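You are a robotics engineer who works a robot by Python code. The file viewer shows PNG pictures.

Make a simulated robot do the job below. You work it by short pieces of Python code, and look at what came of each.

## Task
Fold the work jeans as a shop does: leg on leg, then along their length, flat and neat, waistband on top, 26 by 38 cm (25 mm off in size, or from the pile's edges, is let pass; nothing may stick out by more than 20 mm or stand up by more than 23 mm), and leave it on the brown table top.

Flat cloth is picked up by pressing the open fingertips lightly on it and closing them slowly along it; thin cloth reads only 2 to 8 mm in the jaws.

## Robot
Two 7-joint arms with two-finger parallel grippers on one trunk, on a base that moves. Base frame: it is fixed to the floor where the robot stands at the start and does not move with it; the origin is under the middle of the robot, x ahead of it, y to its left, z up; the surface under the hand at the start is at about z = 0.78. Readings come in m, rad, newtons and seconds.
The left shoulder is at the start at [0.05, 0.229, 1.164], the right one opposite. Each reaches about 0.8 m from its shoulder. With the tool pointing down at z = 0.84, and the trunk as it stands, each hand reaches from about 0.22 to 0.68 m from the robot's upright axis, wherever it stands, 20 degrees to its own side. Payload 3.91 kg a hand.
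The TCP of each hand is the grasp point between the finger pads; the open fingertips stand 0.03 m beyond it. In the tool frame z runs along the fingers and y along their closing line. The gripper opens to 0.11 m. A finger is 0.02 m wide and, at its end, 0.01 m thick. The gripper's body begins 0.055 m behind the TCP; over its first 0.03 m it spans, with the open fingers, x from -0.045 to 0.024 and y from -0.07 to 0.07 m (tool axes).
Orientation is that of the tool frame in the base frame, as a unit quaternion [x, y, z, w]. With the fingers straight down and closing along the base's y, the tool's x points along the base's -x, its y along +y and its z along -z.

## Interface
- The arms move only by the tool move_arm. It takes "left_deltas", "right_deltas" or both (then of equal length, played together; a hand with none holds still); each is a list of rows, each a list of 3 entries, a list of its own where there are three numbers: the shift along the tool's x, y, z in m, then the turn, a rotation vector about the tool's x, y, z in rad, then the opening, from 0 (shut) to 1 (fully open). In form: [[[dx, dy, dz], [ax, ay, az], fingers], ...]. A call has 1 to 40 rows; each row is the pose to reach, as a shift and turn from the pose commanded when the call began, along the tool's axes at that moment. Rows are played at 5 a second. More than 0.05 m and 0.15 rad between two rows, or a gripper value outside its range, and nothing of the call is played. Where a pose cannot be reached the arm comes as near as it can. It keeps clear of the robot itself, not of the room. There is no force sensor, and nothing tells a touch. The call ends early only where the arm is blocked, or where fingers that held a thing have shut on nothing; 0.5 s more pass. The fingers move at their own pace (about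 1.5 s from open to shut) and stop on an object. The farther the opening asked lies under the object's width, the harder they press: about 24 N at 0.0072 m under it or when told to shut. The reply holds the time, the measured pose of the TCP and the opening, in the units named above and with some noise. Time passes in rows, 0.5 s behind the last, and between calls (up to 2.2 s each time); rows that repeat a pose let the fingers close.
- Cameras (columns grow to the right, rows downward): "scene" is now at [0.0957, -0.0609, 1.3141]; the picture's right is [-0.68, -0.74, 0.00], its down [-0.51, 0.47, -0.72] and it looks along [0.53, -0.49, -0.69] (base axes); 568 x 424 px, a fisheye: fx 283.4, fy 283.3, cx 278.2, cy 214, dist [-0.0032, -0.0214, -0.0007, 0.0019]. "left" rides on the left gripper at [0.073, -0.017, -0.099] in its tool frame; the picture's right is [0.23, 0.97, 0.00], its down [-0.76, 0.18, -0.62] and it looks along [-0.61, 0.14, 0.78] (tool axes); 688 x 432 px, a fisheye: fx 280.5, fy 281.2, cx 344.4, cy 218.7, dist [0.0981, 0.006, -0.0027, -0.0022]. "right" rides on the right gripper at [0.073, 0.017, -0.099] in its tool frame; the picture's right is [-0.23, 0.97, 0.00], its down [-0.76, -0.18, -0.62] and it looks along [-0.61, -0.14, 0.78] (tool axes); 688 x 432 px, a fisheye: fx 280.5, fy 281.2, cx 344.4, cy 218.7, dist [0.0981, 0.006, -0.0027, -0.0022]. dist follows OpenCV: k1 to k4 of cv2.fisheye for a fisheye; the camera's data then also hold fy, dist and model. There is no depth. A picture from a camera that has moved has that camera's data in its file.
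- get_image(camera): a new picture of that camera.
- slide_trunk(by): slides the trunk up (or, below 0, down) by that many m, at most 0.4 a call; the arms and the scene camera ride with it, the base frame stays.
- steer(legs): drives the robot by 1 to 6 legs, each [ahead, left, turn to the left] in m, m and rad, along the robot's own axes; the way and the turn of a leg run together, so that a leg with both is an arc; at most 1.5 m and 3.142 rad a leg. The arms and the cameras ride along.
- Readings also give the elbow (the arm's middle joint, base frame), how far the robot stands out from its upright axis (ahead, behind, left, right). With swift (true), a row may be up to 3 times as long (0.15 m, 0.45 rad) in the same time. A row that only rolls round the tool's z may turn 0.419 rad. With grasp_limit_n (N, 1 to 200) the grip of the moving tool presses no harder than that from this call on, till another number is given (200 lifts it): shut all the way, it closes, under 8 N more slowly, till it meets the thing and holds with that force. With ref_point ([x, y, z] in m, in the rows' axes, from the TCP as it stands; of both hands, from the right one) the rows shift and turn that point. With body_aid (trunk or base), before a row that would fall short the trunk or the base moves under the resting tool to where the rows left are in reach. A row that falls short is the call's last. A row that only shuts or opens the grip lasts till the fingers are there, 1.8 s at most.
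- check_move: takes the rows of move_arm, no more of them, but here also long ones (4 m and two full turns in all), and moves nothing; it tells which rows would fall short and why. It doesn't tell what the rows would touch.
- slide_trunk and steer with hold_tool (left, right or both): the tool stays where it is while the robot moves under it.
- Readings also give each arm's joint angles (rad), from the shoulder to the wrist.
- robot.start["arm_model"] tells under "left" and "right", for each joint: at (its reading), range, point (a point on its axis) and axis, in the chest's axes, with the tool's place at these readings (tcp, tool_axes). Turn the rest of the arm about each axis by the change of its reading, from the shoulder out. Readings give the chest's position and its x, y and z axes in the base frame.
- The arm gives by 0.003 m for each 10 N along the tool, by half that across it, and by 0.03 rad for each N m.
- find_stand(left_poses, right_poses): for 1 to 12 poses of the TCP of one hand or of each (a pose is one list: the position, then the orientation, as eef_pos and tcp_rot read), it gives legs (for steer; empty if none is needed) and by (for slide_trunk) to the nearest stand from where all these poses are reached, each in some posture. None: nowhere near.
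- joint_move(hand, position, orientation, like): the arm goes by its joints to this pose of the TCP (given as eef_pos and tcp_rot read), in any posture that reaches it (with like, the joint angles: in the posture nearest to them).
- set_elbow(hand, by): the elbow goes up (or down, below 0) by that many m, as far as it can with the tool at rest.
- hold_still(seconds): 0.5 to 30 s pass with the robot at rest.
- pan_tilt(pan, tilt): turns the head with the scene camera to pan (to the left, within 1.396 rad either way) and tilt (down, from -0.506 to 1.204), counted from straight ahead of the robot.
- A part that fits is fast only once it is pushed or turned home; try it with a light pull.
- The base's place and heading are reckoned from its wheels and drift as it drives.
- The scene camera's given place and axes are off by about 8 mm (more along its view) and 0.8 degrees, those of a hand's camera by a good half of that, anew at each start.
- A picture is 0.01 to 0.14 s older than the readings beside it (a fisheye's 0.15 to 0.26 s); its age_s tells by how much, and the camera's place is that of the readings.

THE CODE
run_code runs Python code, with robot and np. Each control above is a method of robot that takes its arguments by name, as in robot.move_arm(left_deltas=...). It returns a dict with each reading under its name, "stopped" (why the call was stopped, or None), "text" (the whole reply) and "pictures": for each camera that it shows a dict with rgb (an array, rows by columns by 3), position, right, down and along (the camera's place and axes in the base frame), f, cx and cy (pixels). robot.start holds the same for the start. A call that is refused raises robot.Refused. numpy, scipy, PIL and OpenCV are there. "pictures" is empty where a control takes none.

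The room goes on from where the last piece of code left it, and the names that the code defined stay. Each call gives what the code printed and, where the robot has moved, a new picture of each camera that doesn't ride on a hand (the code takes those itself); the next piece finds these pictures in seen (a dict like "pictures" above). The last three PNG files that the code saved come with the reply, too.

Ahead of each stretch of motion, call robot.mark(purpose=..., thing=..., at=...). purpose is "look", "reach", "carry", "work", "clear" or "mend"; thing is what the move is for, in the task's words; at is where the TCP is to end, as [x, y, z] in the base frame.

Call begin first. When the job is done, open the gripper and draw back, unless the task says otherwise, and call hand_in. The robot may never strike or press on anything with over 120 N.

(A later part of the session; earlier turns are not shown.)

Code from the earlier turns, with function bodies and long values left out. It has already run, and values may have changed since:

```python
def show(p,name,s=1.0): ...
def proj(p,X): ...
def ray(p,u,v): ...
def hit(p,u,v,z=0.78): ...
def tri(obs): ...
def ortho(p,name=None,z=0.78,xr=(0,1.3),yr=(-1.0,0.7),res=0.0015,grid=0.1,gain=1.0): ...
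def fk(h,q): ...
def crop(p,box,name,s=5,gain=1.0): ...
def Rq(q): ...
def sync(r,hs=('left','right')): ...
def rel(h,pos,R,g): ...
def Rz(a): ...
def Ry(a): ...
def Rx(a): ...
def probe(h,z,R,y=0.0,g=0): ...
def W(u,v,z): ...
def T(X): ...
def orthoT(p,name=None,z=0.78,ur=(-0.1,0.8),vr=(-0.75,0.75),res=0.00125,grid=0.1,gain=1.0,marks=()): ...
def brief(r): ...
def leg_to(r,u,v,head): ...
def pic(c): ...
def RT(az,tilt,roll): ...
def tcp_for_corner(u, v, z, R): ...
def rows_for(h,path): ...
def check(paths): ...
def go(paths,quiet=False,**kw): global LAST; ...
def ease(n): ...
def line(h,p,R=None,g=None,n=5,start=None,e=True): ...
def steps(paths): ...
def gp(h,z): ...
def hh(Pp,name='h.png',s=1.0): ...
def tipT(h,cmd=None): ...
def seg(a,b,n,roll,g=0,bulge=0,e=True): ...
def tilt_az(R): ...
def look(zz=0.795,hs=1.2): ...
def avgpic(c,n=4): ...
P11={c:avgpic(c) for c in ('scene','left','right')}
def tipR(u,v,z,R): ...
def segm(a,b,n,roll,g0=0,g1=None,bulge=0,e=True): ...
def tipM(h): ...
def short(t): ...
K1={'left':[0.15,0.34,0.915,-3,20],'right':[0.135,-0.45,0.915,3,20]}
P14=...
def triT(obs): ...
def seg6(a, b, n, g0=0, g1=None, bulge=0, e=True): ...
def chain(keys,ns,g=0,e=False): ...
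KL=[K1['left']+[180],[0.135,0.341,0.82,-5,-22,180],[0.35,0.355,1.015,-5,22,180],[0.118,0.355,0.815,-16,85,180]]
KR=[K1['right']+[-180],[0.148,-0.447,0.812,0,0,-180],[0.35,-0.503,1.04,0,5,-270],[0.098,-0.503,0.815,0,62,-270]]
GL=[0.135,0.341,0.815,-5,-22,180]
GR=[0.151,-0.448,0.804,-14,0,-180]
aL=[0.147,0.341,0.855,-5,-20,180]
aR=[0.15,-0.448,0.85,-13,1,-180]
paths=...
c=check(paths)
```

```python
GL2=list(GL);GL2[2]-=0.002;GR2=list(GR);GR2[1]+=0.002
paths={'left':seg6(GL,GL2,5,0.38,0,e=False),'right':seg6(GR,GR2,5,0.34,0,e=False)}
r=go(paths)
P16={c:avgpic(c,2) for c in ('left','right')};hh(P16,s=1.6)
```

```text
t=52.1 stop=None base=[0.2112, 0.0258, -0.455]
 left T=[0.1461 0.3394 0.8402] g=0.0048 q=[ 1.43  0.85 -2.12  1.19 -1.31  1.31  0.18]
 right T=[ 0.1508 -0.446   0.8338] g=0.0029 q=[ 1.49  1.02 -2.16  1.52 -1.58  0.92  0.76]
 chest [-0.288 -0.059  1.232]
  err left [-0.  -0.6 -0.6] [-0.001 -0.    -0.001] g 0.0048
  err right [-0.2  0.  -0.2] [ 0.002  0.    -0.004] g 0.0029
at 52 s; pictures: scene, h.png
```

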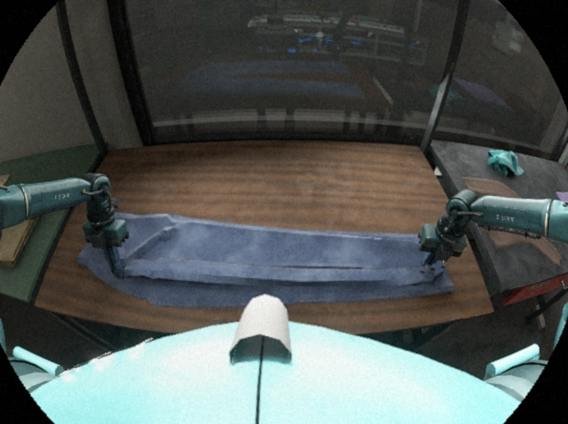

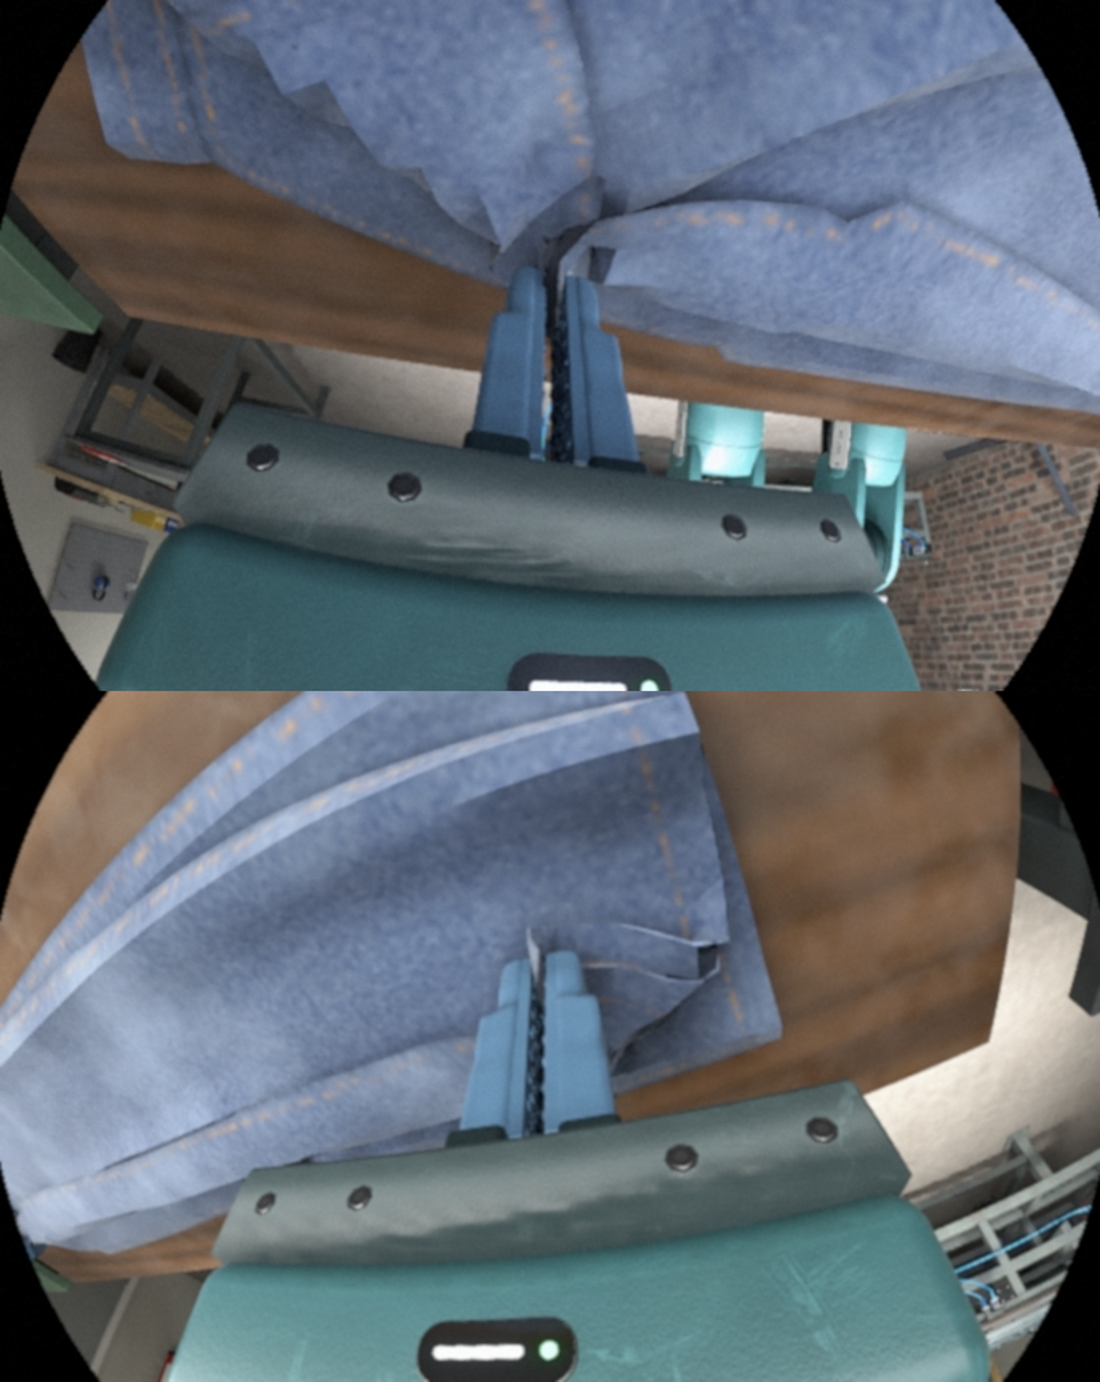

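```python
AL=[0.35,0.352,1.012,-5,22,180];AR=[0.35,-0.497,1.035,0,5,-270]
paths={'left':seg6(GL2,AL,16,bulge=0.015),'right':seg6(GR2,AR,16,bulge=0.025)}
steps(paths);c=check(paths);print(c)
if c.startswith('every'):
    robot.mark(purpose='mend',thing='work jeans, rolled-back seam',at=paths['left'][-1][0].tolist())
    r=go(paths)
    P17=look()
```

```text
left 16 0.0222 0.06
right 16 0.0251 0.104
every row is in reach
t=55.9 stop=None base=[0.2112, 0.0258, -0.455]
 left T=[0.3391 0.3522 1.0391] g=0.0050 q=[ 1.71  0.89 -1.89  1.1  -1.43  1.04  0.11]
 right T=[ 0.3478 -0.4957  1.0638] g=0.0029 q=[ 1.66  0.5  -1.91  0.34 -1.24  1.46  1.39]
 chest [-0.288 -0.059  1.235]
  err left [ 0.3 -0.8 -0.7] [-0.005  0.003 -0.006] g 0.005
  err right [ 0.4  1.3 -1.1] [ 0.004 -0.     0.001] g 0.0029
at 56 s; pictures: scene, h.png, s.png, a.png
```

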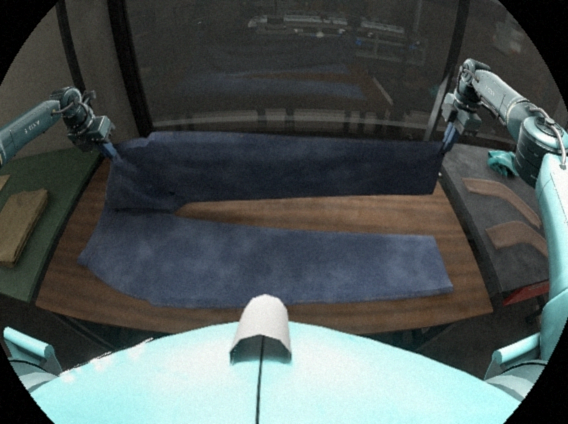

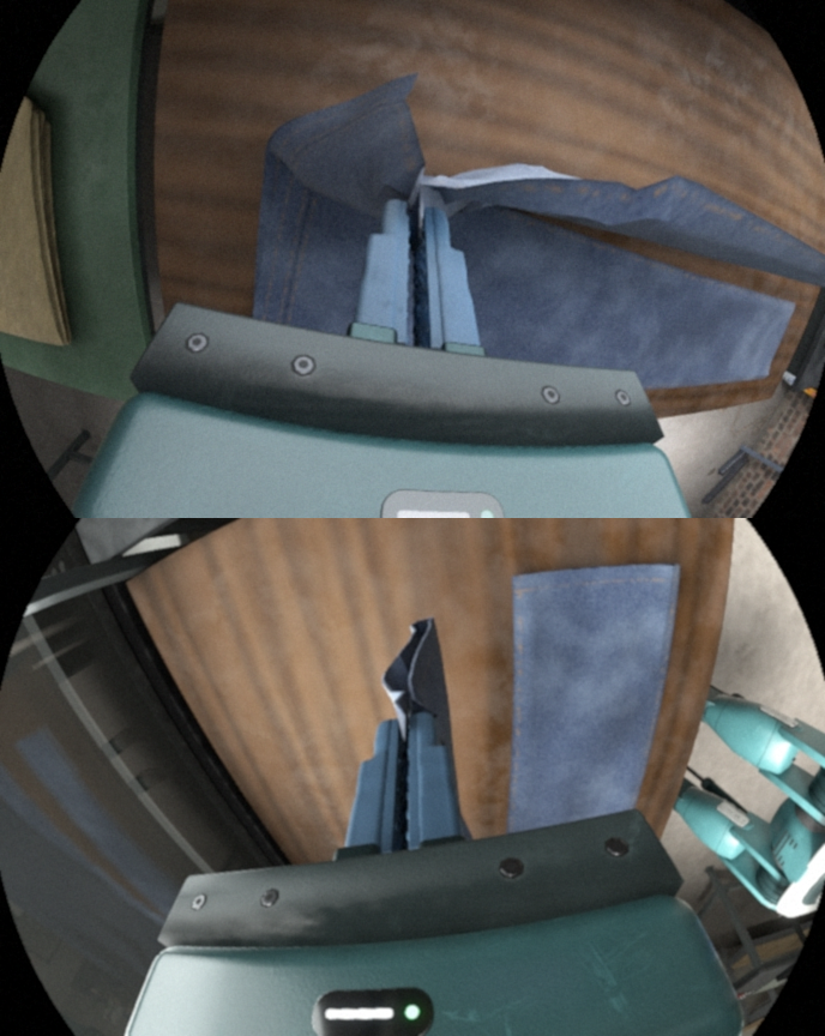

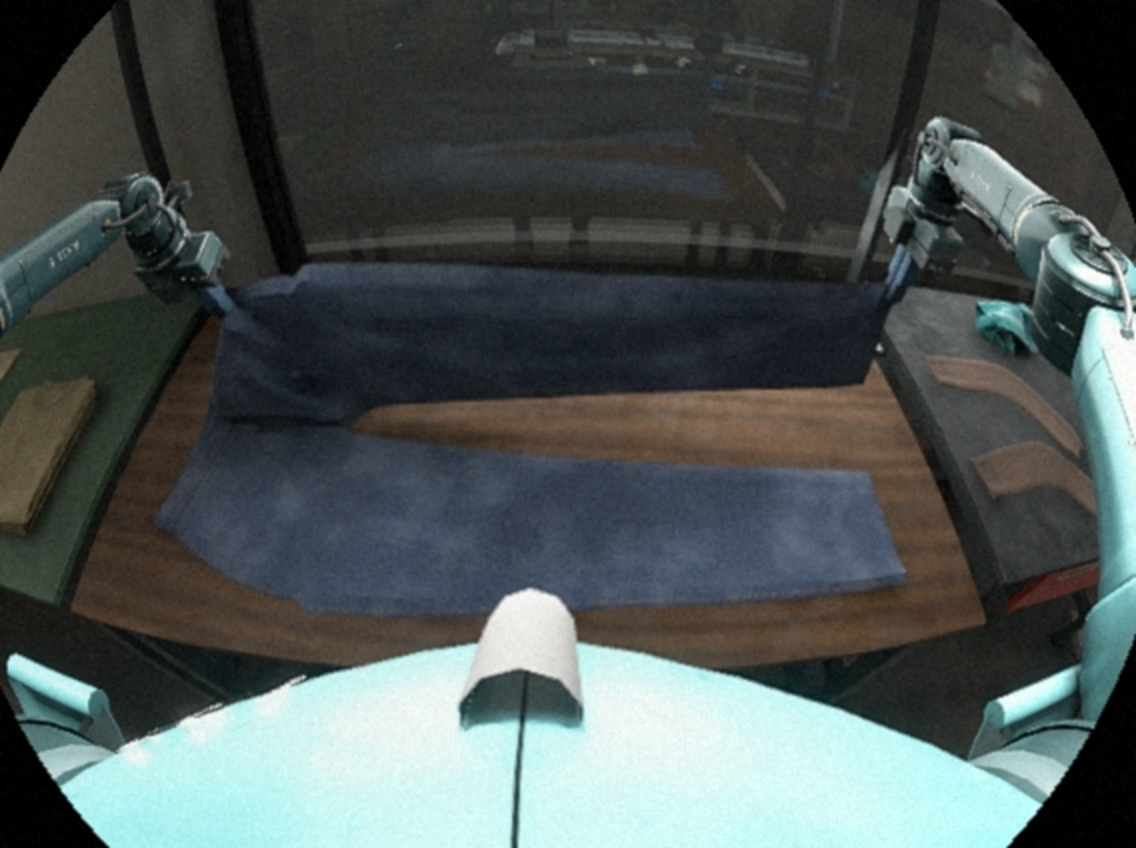

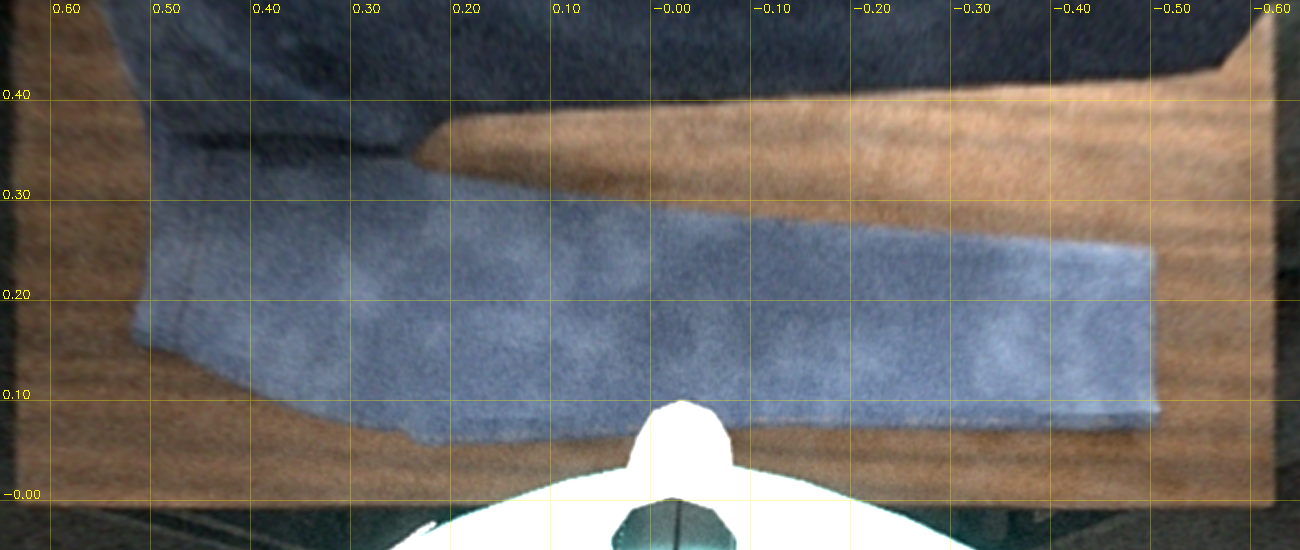

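```python
BL=[0.185,0.352,0.875,-13,70,180];BR=[0.168,-0.498,0.878,0,50,-270]
paths={'left':seg6(AL,BL,12,bulge=0.005),'right':seg6(AR,BR,12,bulge=0.003)}
steps(paths);c=check(paths);print(c)
if c.startswith('every'):
    robot.mark(purpose='work',thing='work jeans, far leg',at=paths['left'][-1][0].tolist())
    r=go(paths)
    P18=look()
```

```text
left 12 0.0249 0.088
right 12 0.0274 0.081
every row is in reach
t=64.7 stop=None base=[0.2112, 0.0258, -0.455]
 left T=[0.1571 0.3584 0.8855] g=0.0046 q=[-0.41  0.72  0.18  1.74 -1.51  0.3  -0.95]
 right T=[ 0.1451 -0.4983  0.8972] g=0.0029 q=[-0.38  0.8   0.21  1.92 -2.44  0.71  1.72]
 chest [-0.288 -0.059  1.234]
  err left [-0.4  0.   0.2] [ 0.003 -0.001  0.005] g 0.0046
  err right [ 0.1 -0.3 -0.1] [-0.001 -0.     0.001] g 0.0029
at 65 s; pictures: scene, h.png, s.png, a.png
```

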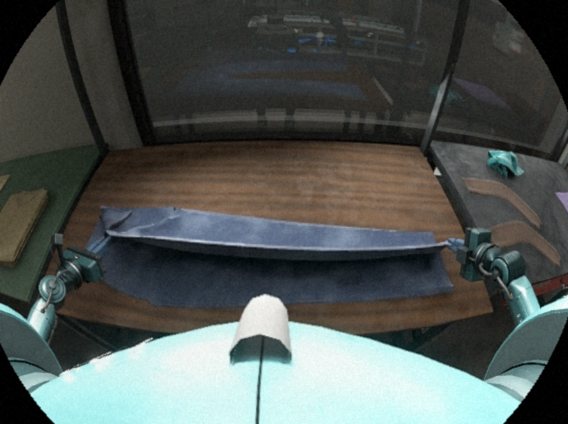

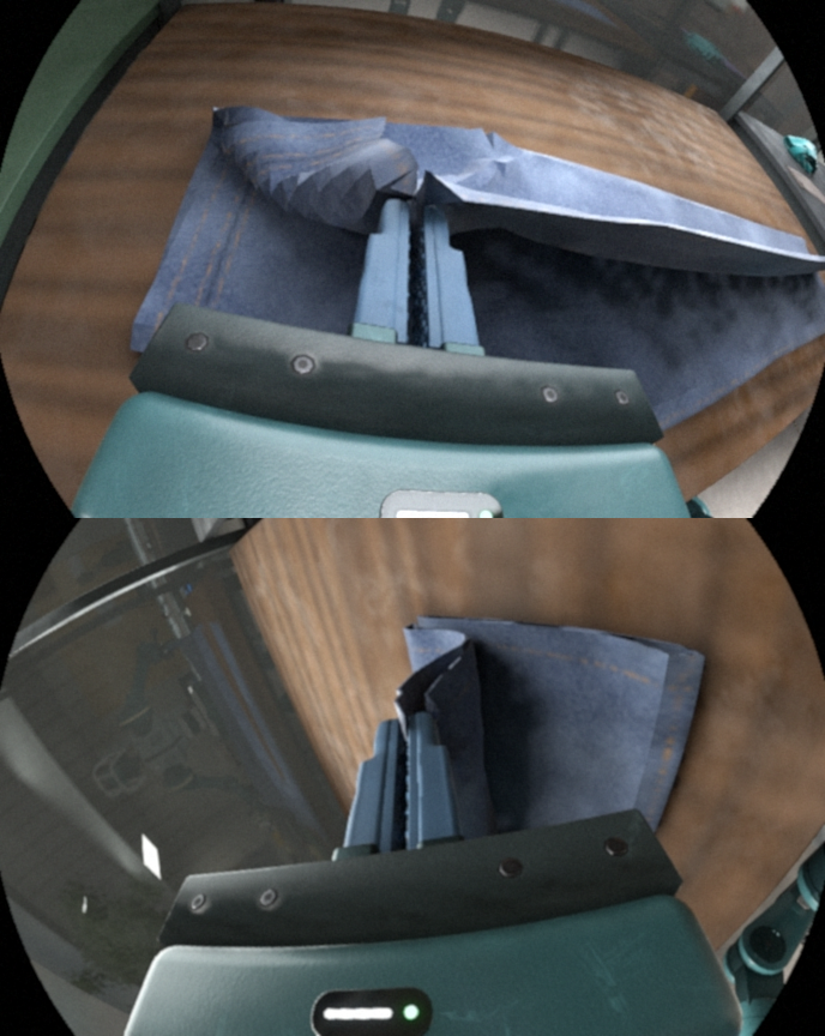

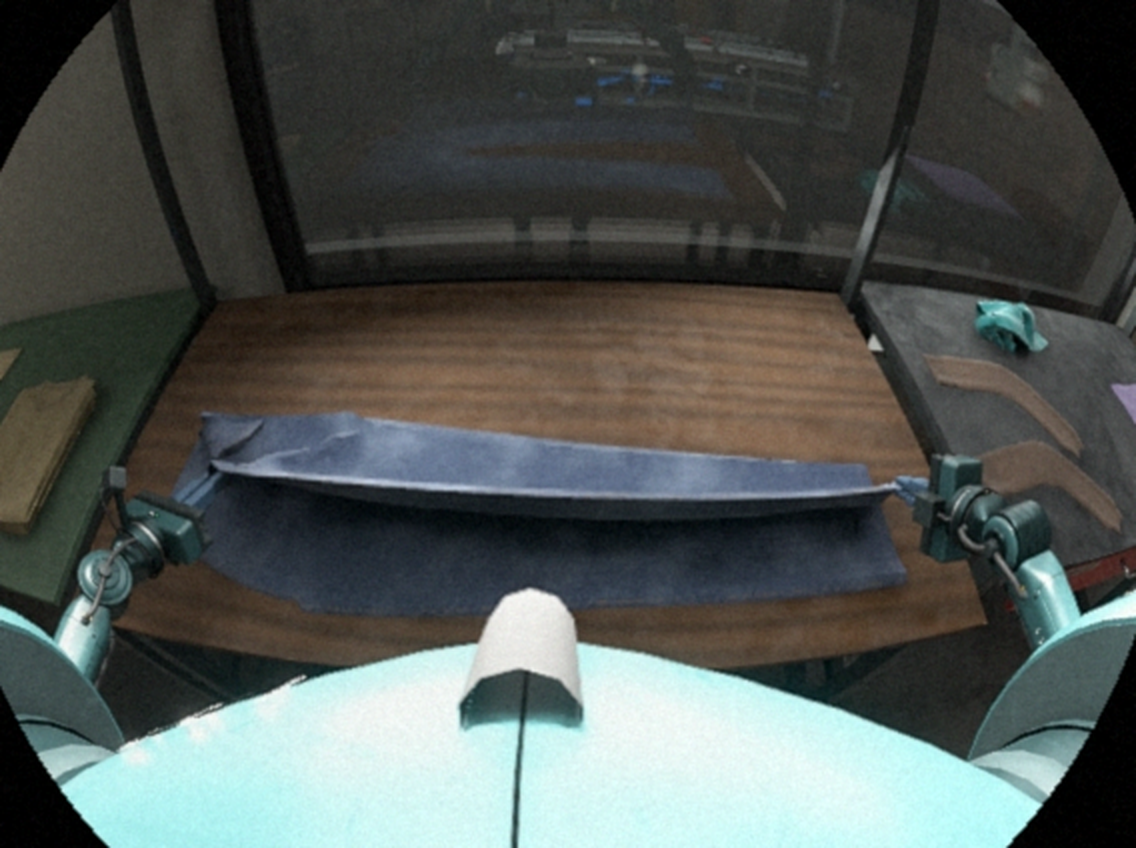

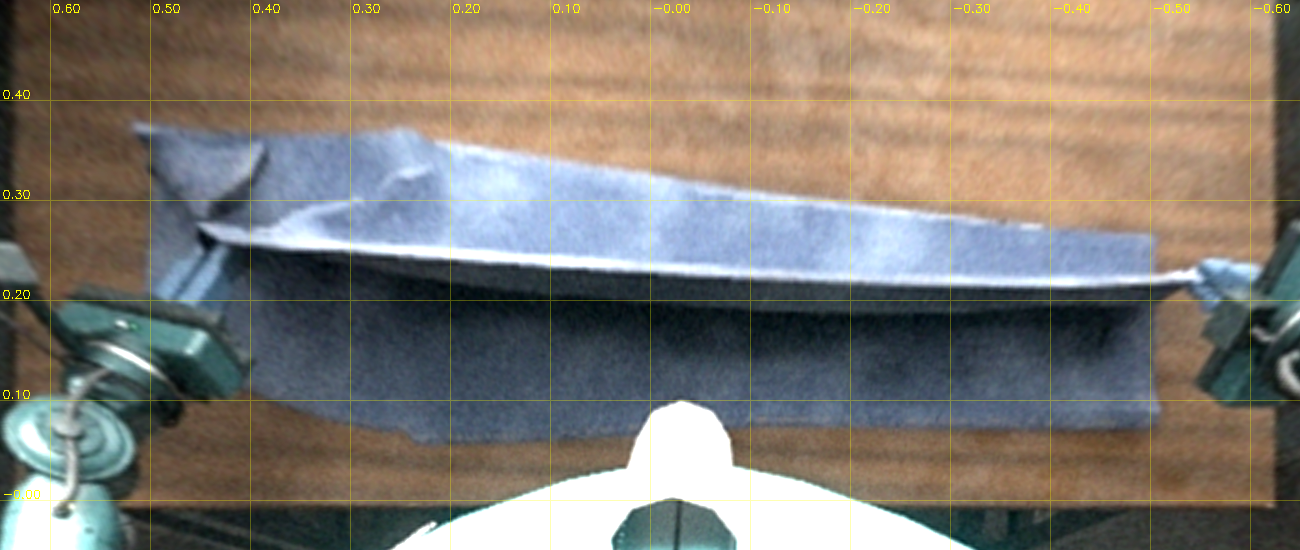

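```python
CL=[0.125,0.353,0.818,-15,84,180];CR=[0.100,-0.500,0.819,0,62,-270]
paths={'left':seg6(BL,CL,7,bulge=0.006),'right':seg6(BR,CR,7,bulge=0.006)}
steps(paths);c=check(paths);print(c)
if c.startswith('every'):
    robot.mark(purpose='work',thing='work jeans, far leg',at=paths['left'][-1][0].tolist())
    r=go(paths);print(T(r['left_elbow']),T(r['right_elbow']))
    P19=look()
```

```text
left 7 0.0162 0.044
right 7 0.0174 0.037
every row is in reach
t=67.0 stop=None base=[0.2112, 0.0258, -0.455]
 left T=[0.0962 0.36   0.8208] g=0.0046 q=[-0.35  0.25  0.51  1.45 -1.03  0.81 -1.89]
 right T=[ 0.0725 -0.4995  0.8332] g=0.0029 q=[-0.67  0.67  0.22  1.83 -2.4   0.17  1.52]
 chest [-0.288 -0.059  1.234]
  err left [ 0.  -0.7 -0.3] [0.003 0.002 0.001] g 0.0046
  err right [-1.   0.5  0.1] [-0.001  0.001 -0.002] g 0.0029
[-0.32296909  0.25693143  0.948     ] [-0.3738773  -0.48302519  1.0329    ]
at 67 s; pictures: scene, h.png, s.png, a.png
```

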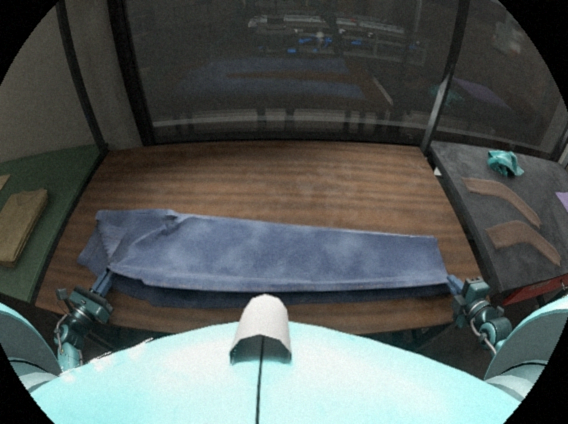

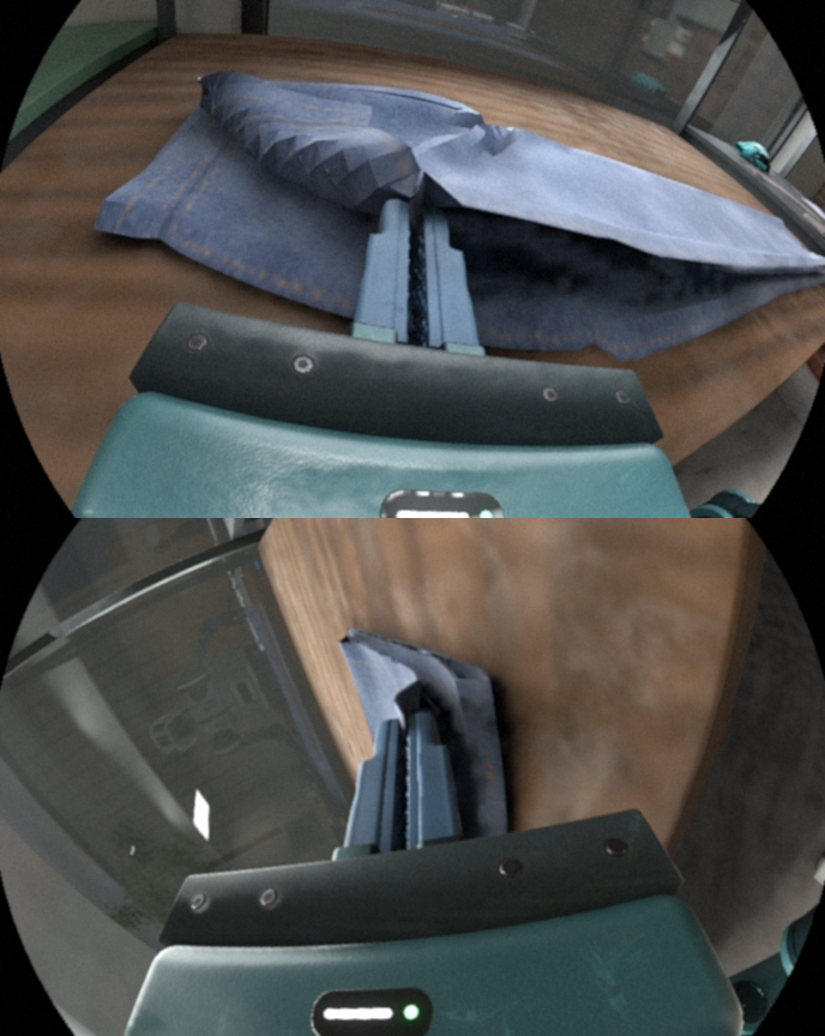

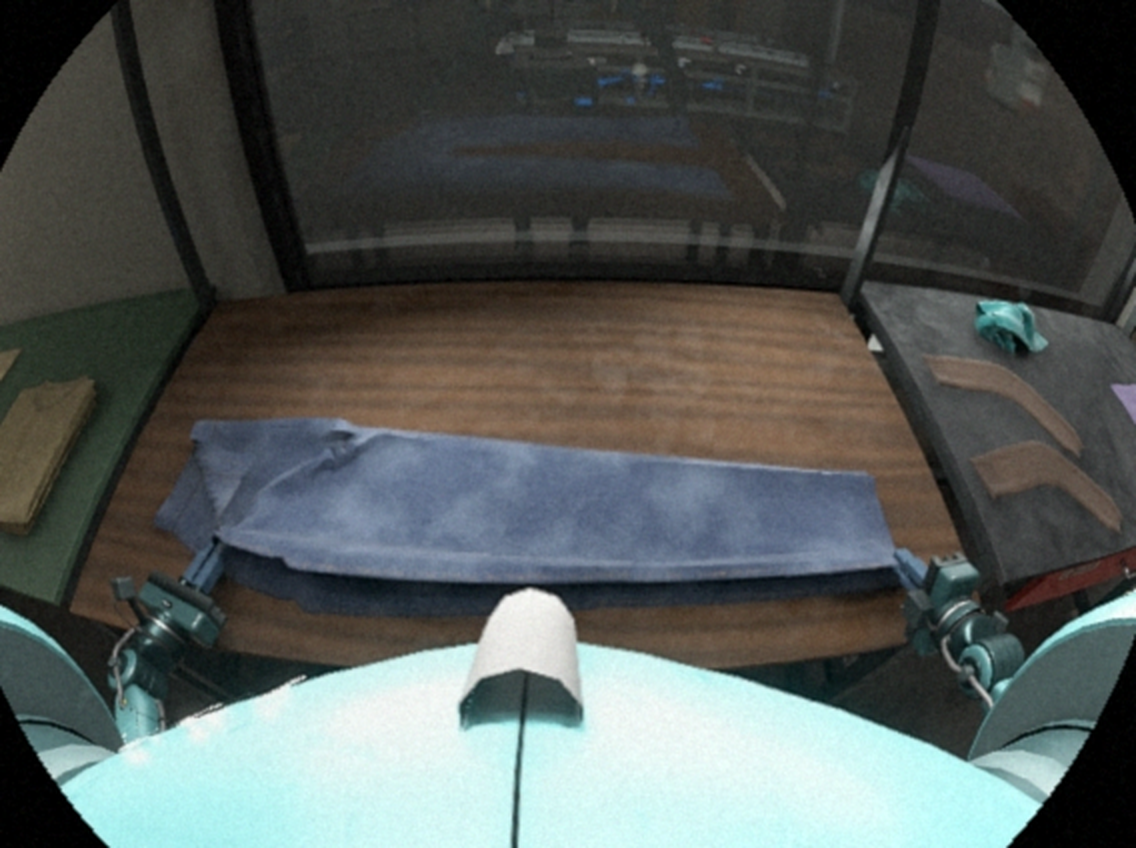

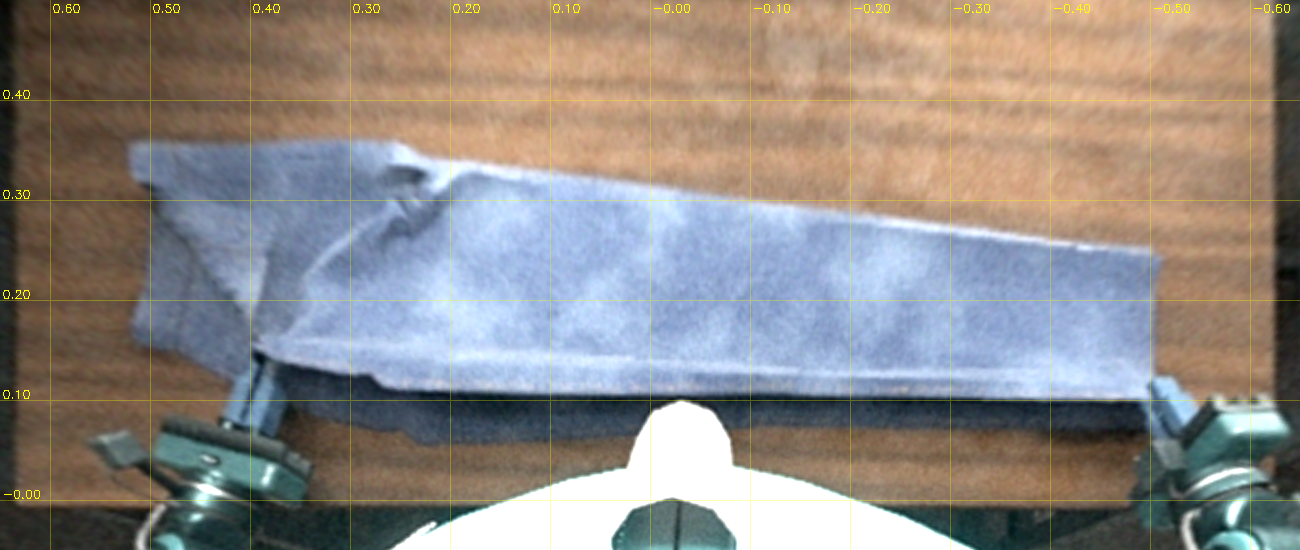

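```python
P19={c:avgpic(c,3) for c in ('scene','left','right')}
crop(P19['left'],(300,60,688,330),'c1.png',3,1.2);crop(P19['scene'],(60,190,260,320),'c2.png',6,1.6)
def hitT(p,u,v,z): return np.round(T(hit(p,u,v,z)),4)
for z in (0.81,0.82,0.83): print(z,hitT(P19['left'],622/1.2,246/1.2,z),hitT(P19['scene'],292/2,566/2,z))
print(hitT(P19['left'],625/1.2,360/1.2,0.785),hitT(P19['scene'],305/2,610/2,0.785))
```

```text
0.81 [0.1125 0.2196 0.81  ] [0.1065 0.2528 0.81  ]
0.82 [0.1018 0.239  0.82  ] [0.1015 0.2473 0.82  ]
0.83 [0.0911 0.2583 0.83  ] [0.0966 0.2418 0.83  ]
[0.0523 0.2457 0.785 ] [0.0612 0.235  0.785 ]
at 68 s; pictures: c1.png, c2.png
```

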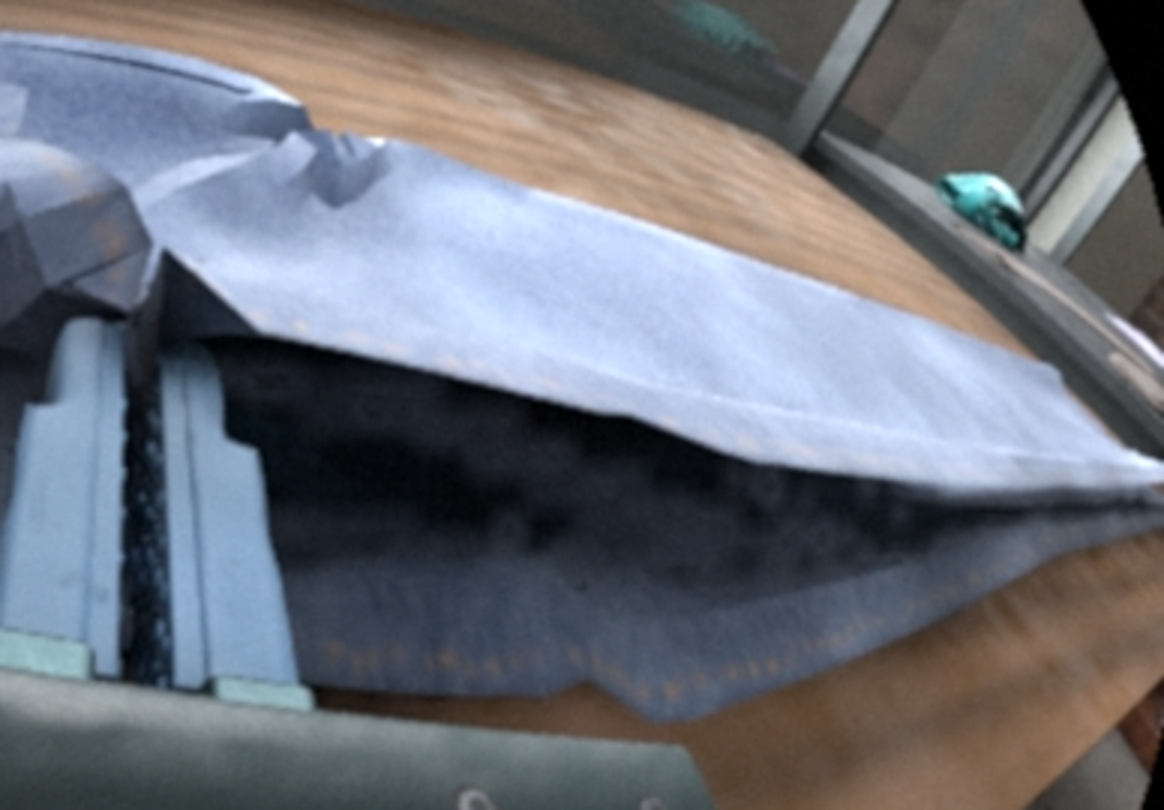

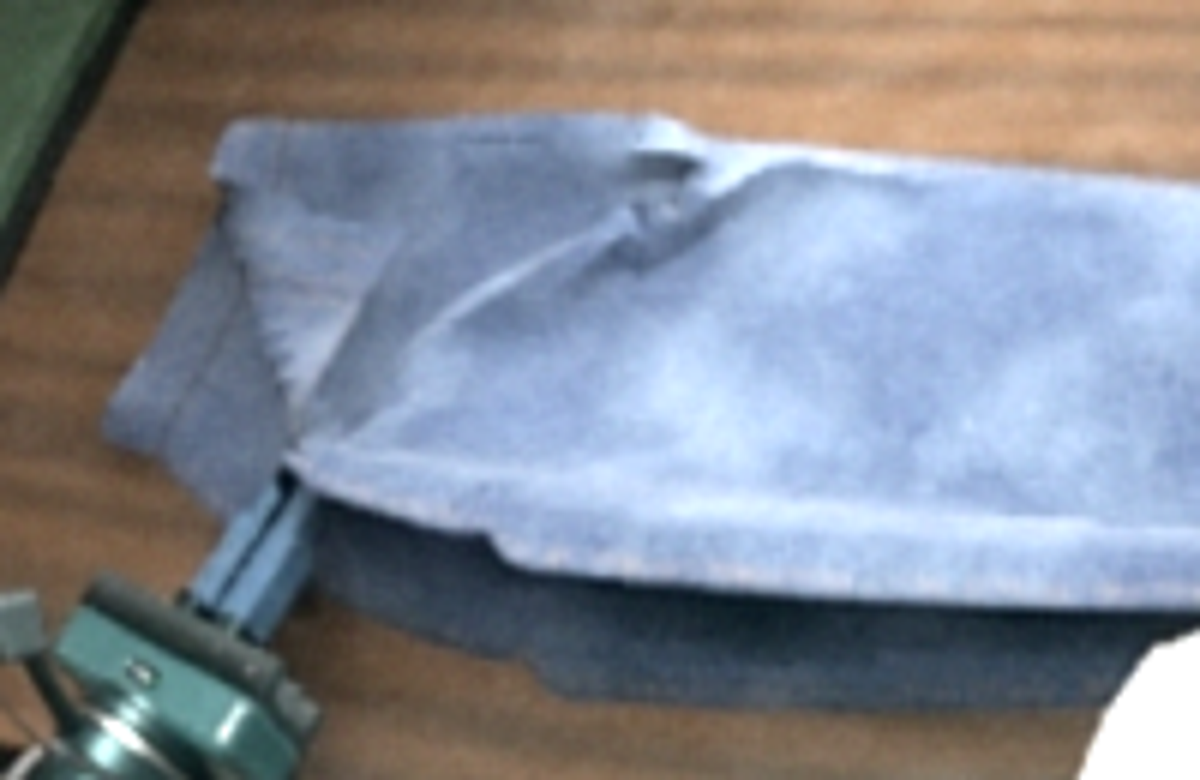

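```python
DL=[0.098,0.349,0.811,-15,82,180];DR=[0.093,-0.504,0.817,0,62,-270]
paths={'left':seg6(CL,DL,4),'right':seg6(CR,DR,4)}
steps(paths);c=check(paths);print(c)
if c.startswith('every'):
    robot.mark(purpose='work',thing='work jeans, far leg',at=paths['left'][-1][0].tolist())
    r=go(paths);print(T(r['left_elbow']),T(r['right_elbow']))
    P20=look()
```

```text
left 4 0.0083 0.01
right 4 0.0025 0.0
every row is in reach
t=69.0 stop=None base=[0.2112, 0.0258, -0.455]
 left T=[0.0701 0.3562 0.8152] g=0.0046 q=[-0.43  0.24  0.52  1.5  -1.03  0.81 -1.88]
 right T=[ 0.0664 -0.5038  0.8307] g=0.0029 q=[-0.69  0.69  0.22  1.83 -2.38  0.14  1.52]
 chest [-0.288 -0.059  1.234]
  err left [ 0.8 -0.5  0. ] [-0.003  0.    -0.002] g 0.0046
  err right [-0.1  0.2 -0.4] [-0.001  0.001 -0.002] g 0.0029
[-0.34429115  0.25212832  0.9549    ] [-0.37704266 -0.48798407  1.039     ]
at 69 s; pictures: scene, h.png, s.png, a.png
```

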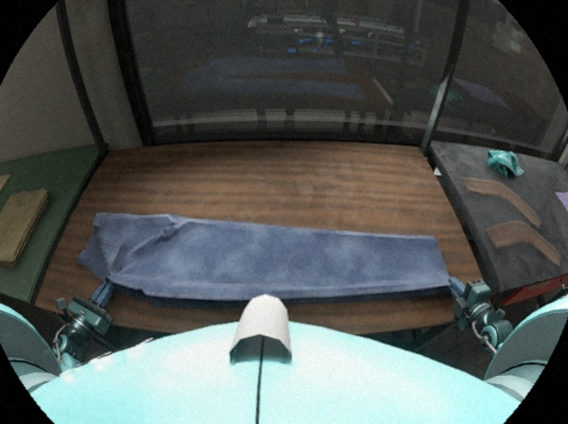

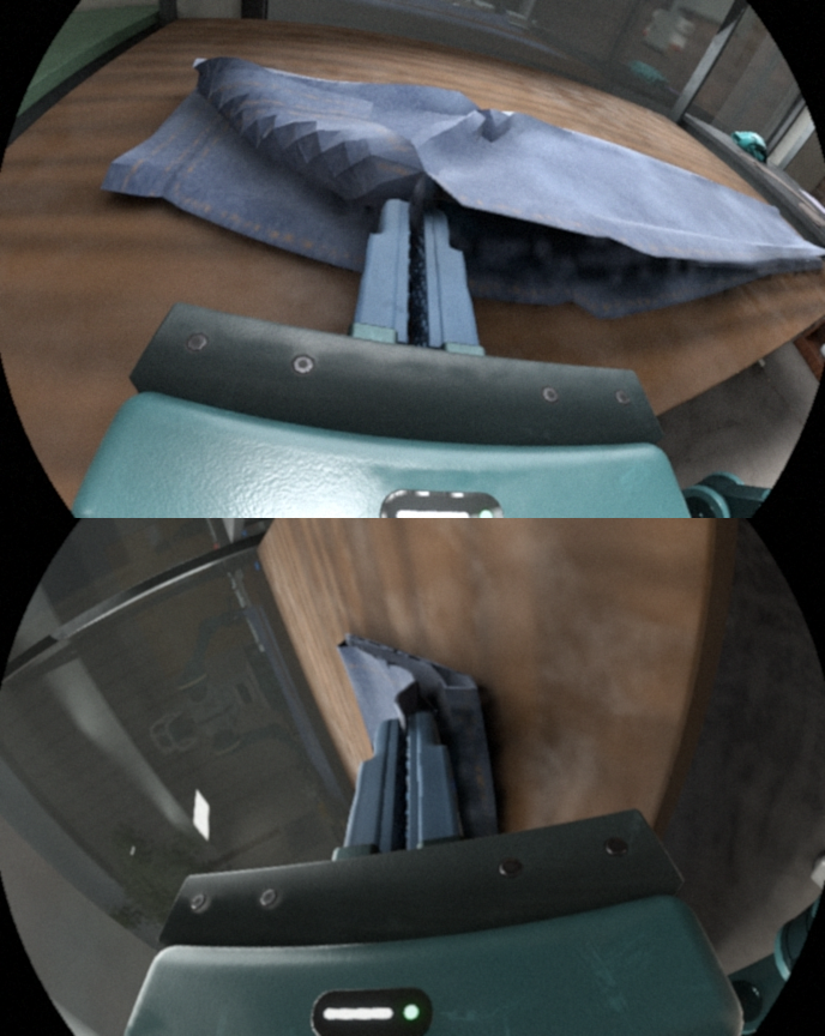

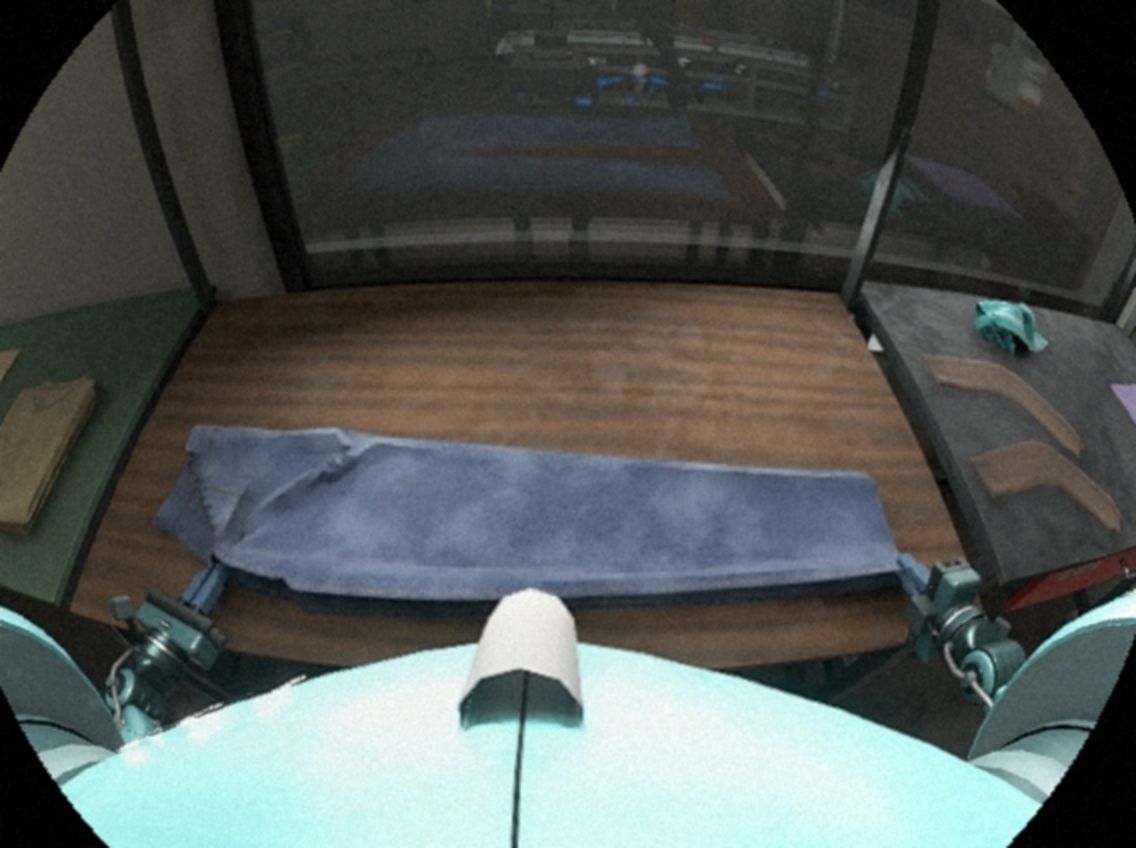

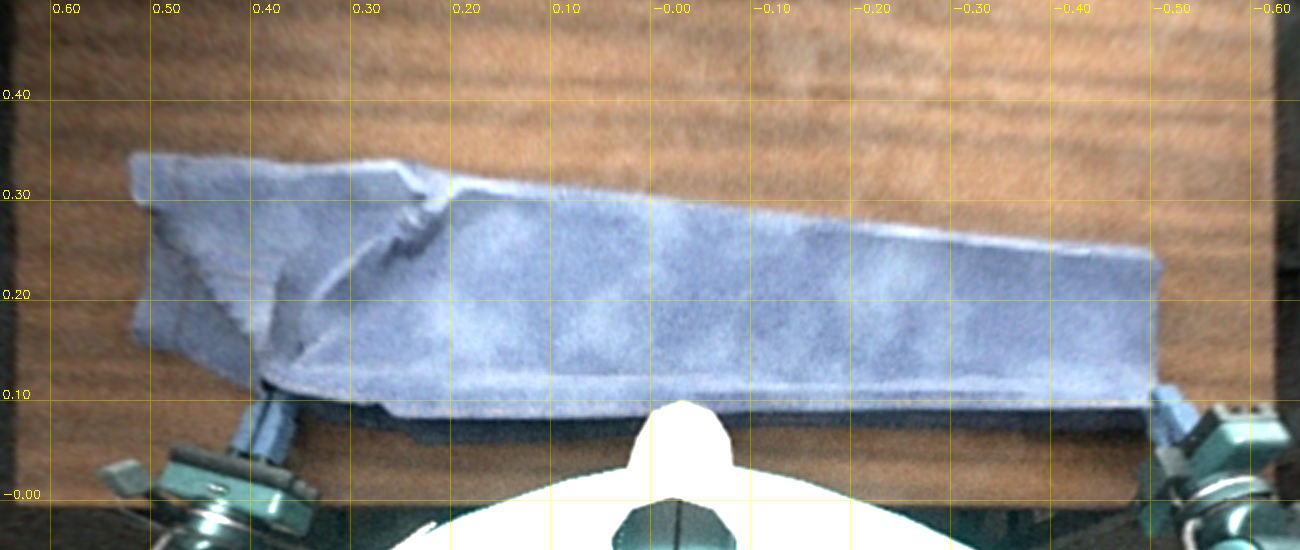

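```python
L1=[0.096,0.349,0.813,-15,82,180];L2=[0.06,0.36,0.85,-15,76,180];L3=[0.16,0.40,0.92,-8,35,180]
R1=[0.092,-0.504,0.818,0,62,-270];R2=[0.088,-0.504,0.824,0,62,-270];R3=[0.05,-0.505,0.85,0,60,-270];R4=[0.07,-0.50,0.92,0,42,-255]
paths={'left':seg6(DL,L1,3,0,0.36,e=False)+seg6(L1,L2,4,0.36,e=False)+seg6(L2,L3,9,0.36,0.45),
       'right':seg6(DR,R1,3,0,0,e=False)+seg6(R1,R2,3,0,0.2,e=False)+seg6(R2,R3,4,0.2,e=False)+seg6(R3,R4,6,0.2,0.4)}
steps(paths);c=check(paths);print(c)
if c.startswith('every'):
    robot.mark(purpose='clear',thing='work jeans, far leg',at=paths['left'][-1][0].tolist())
    r=go(paths);print(T(r['left_elbow']),T(r['right_elbow']))
    P21=look()
```

```text
left 16 0.0202 0.101
right 16 0.0167 0.083
every row is in reach
t=73.8 stop=None base=[0.2112, 0.0258, -0.455]
 left T=[0.143  0.4026 0.9447] g=0.0496 q=[-0.45  1.24  0.26  1.88 -1.98  0.86  0.11]
 right T=[ 0.0501 -0.4994  0.9418] g=0.0442 q=[-0.83  0.84  0.61  2.23 -2.29  0.87  1.5 ]
 chest [-0.288 -0.059  1.233]
  err left [0.  0.2 0.1] [-0.003  0.002  0.002] g 0.0496
  err right [ 0.2  0.6 -0.5] [-0.002 -0.004 -0.003] g 0.0442
[-0.25895087  0.46505283  1.1379    ] [-0.3769249 -0.5254225  1.0869   ]
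at 74 s; pictures: scene, h.png, s.png, a.png
```

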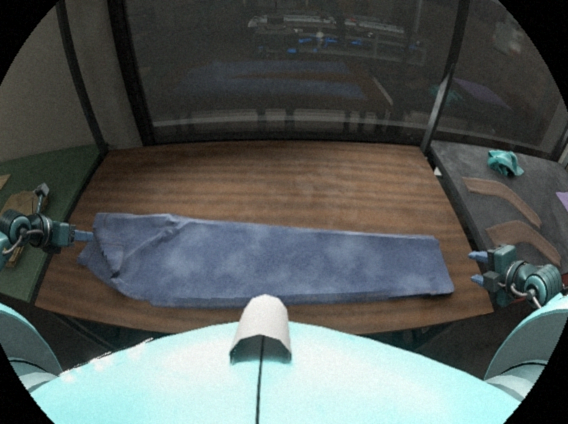

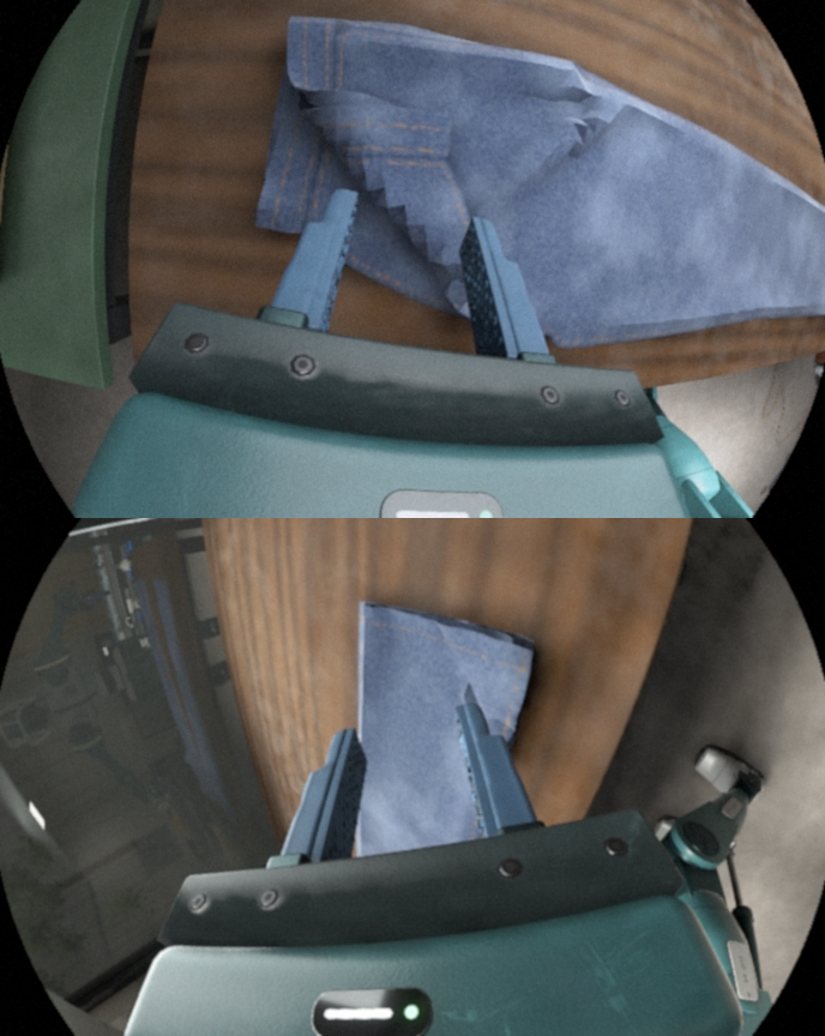

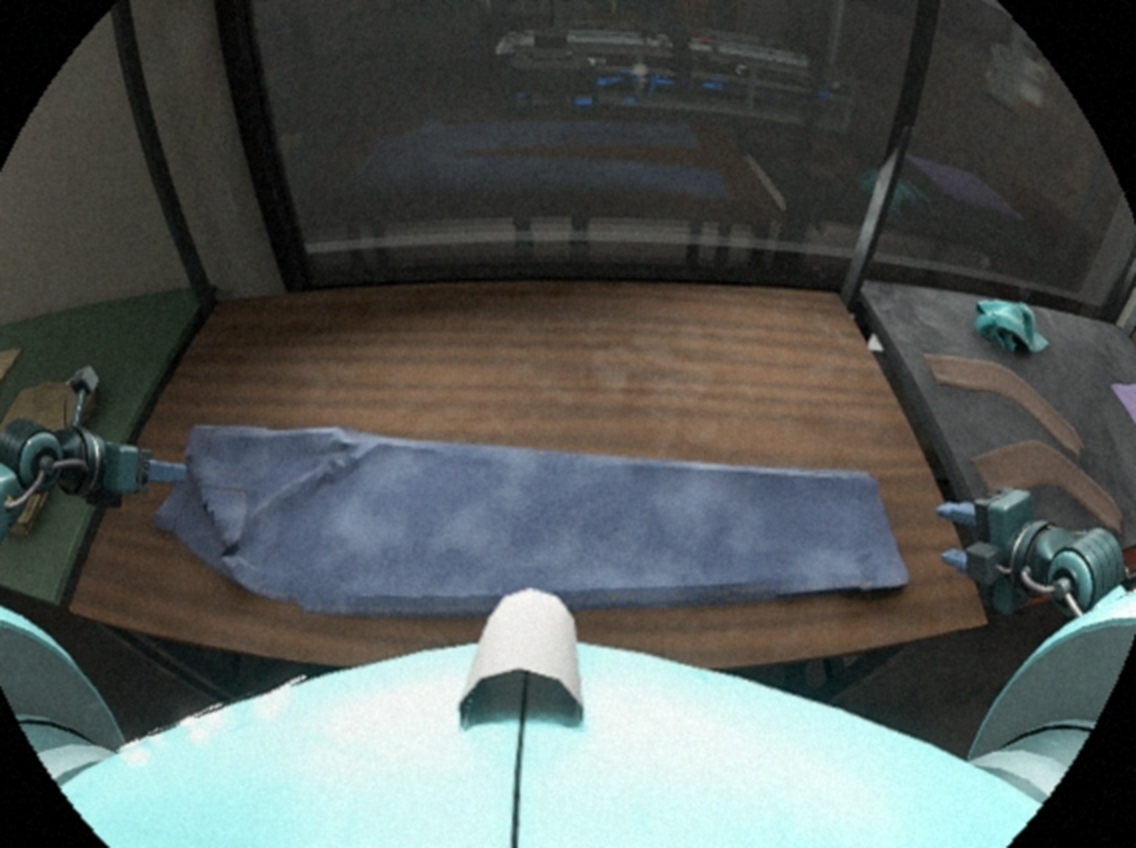

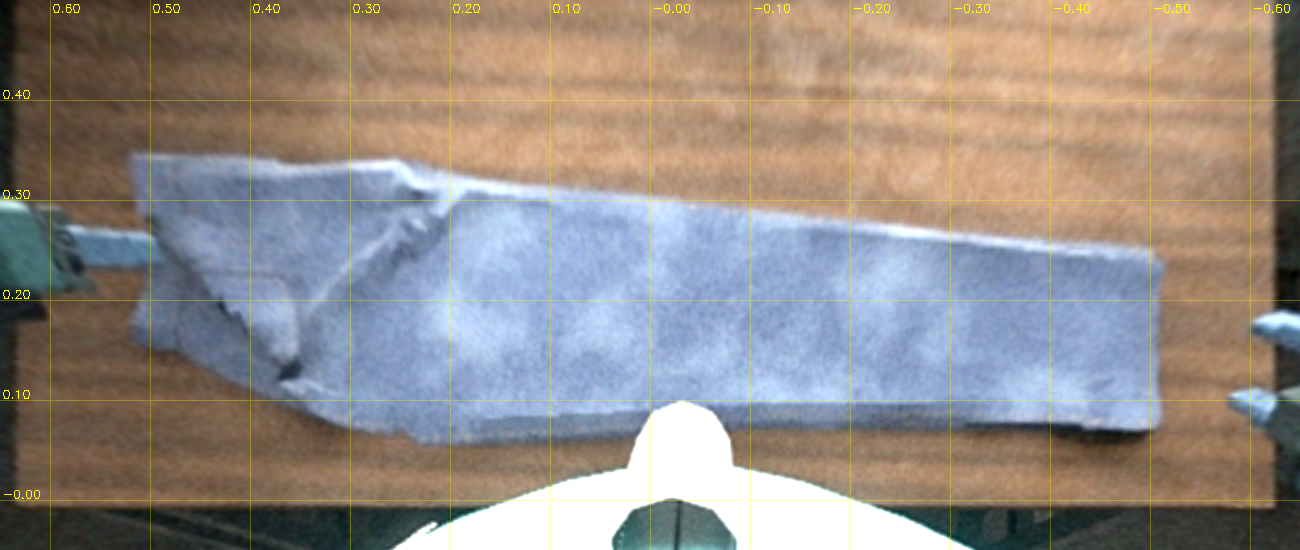

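```python
P21={c:avgpic(c,4) for c in ('scene','left','right')}
orthoT(P21['left'],'b.png',z=0.80,ur=(0.02,0.38),vr=(0.1,0.56),res=0.0004,grid=0.05,gain=1.15)
orthoT(P21['right'],'c.png',z=0.795,ur=(0.02,0.32),vr=(-0.6,-0.2),res=0.0005,grid=0.05,gain=1.1)
crop(P21['left'],(200,0,560,290),'c1.png',3,1.15)
```

```text
at 74 s; pictures: b.png, c.png, c1.png
```

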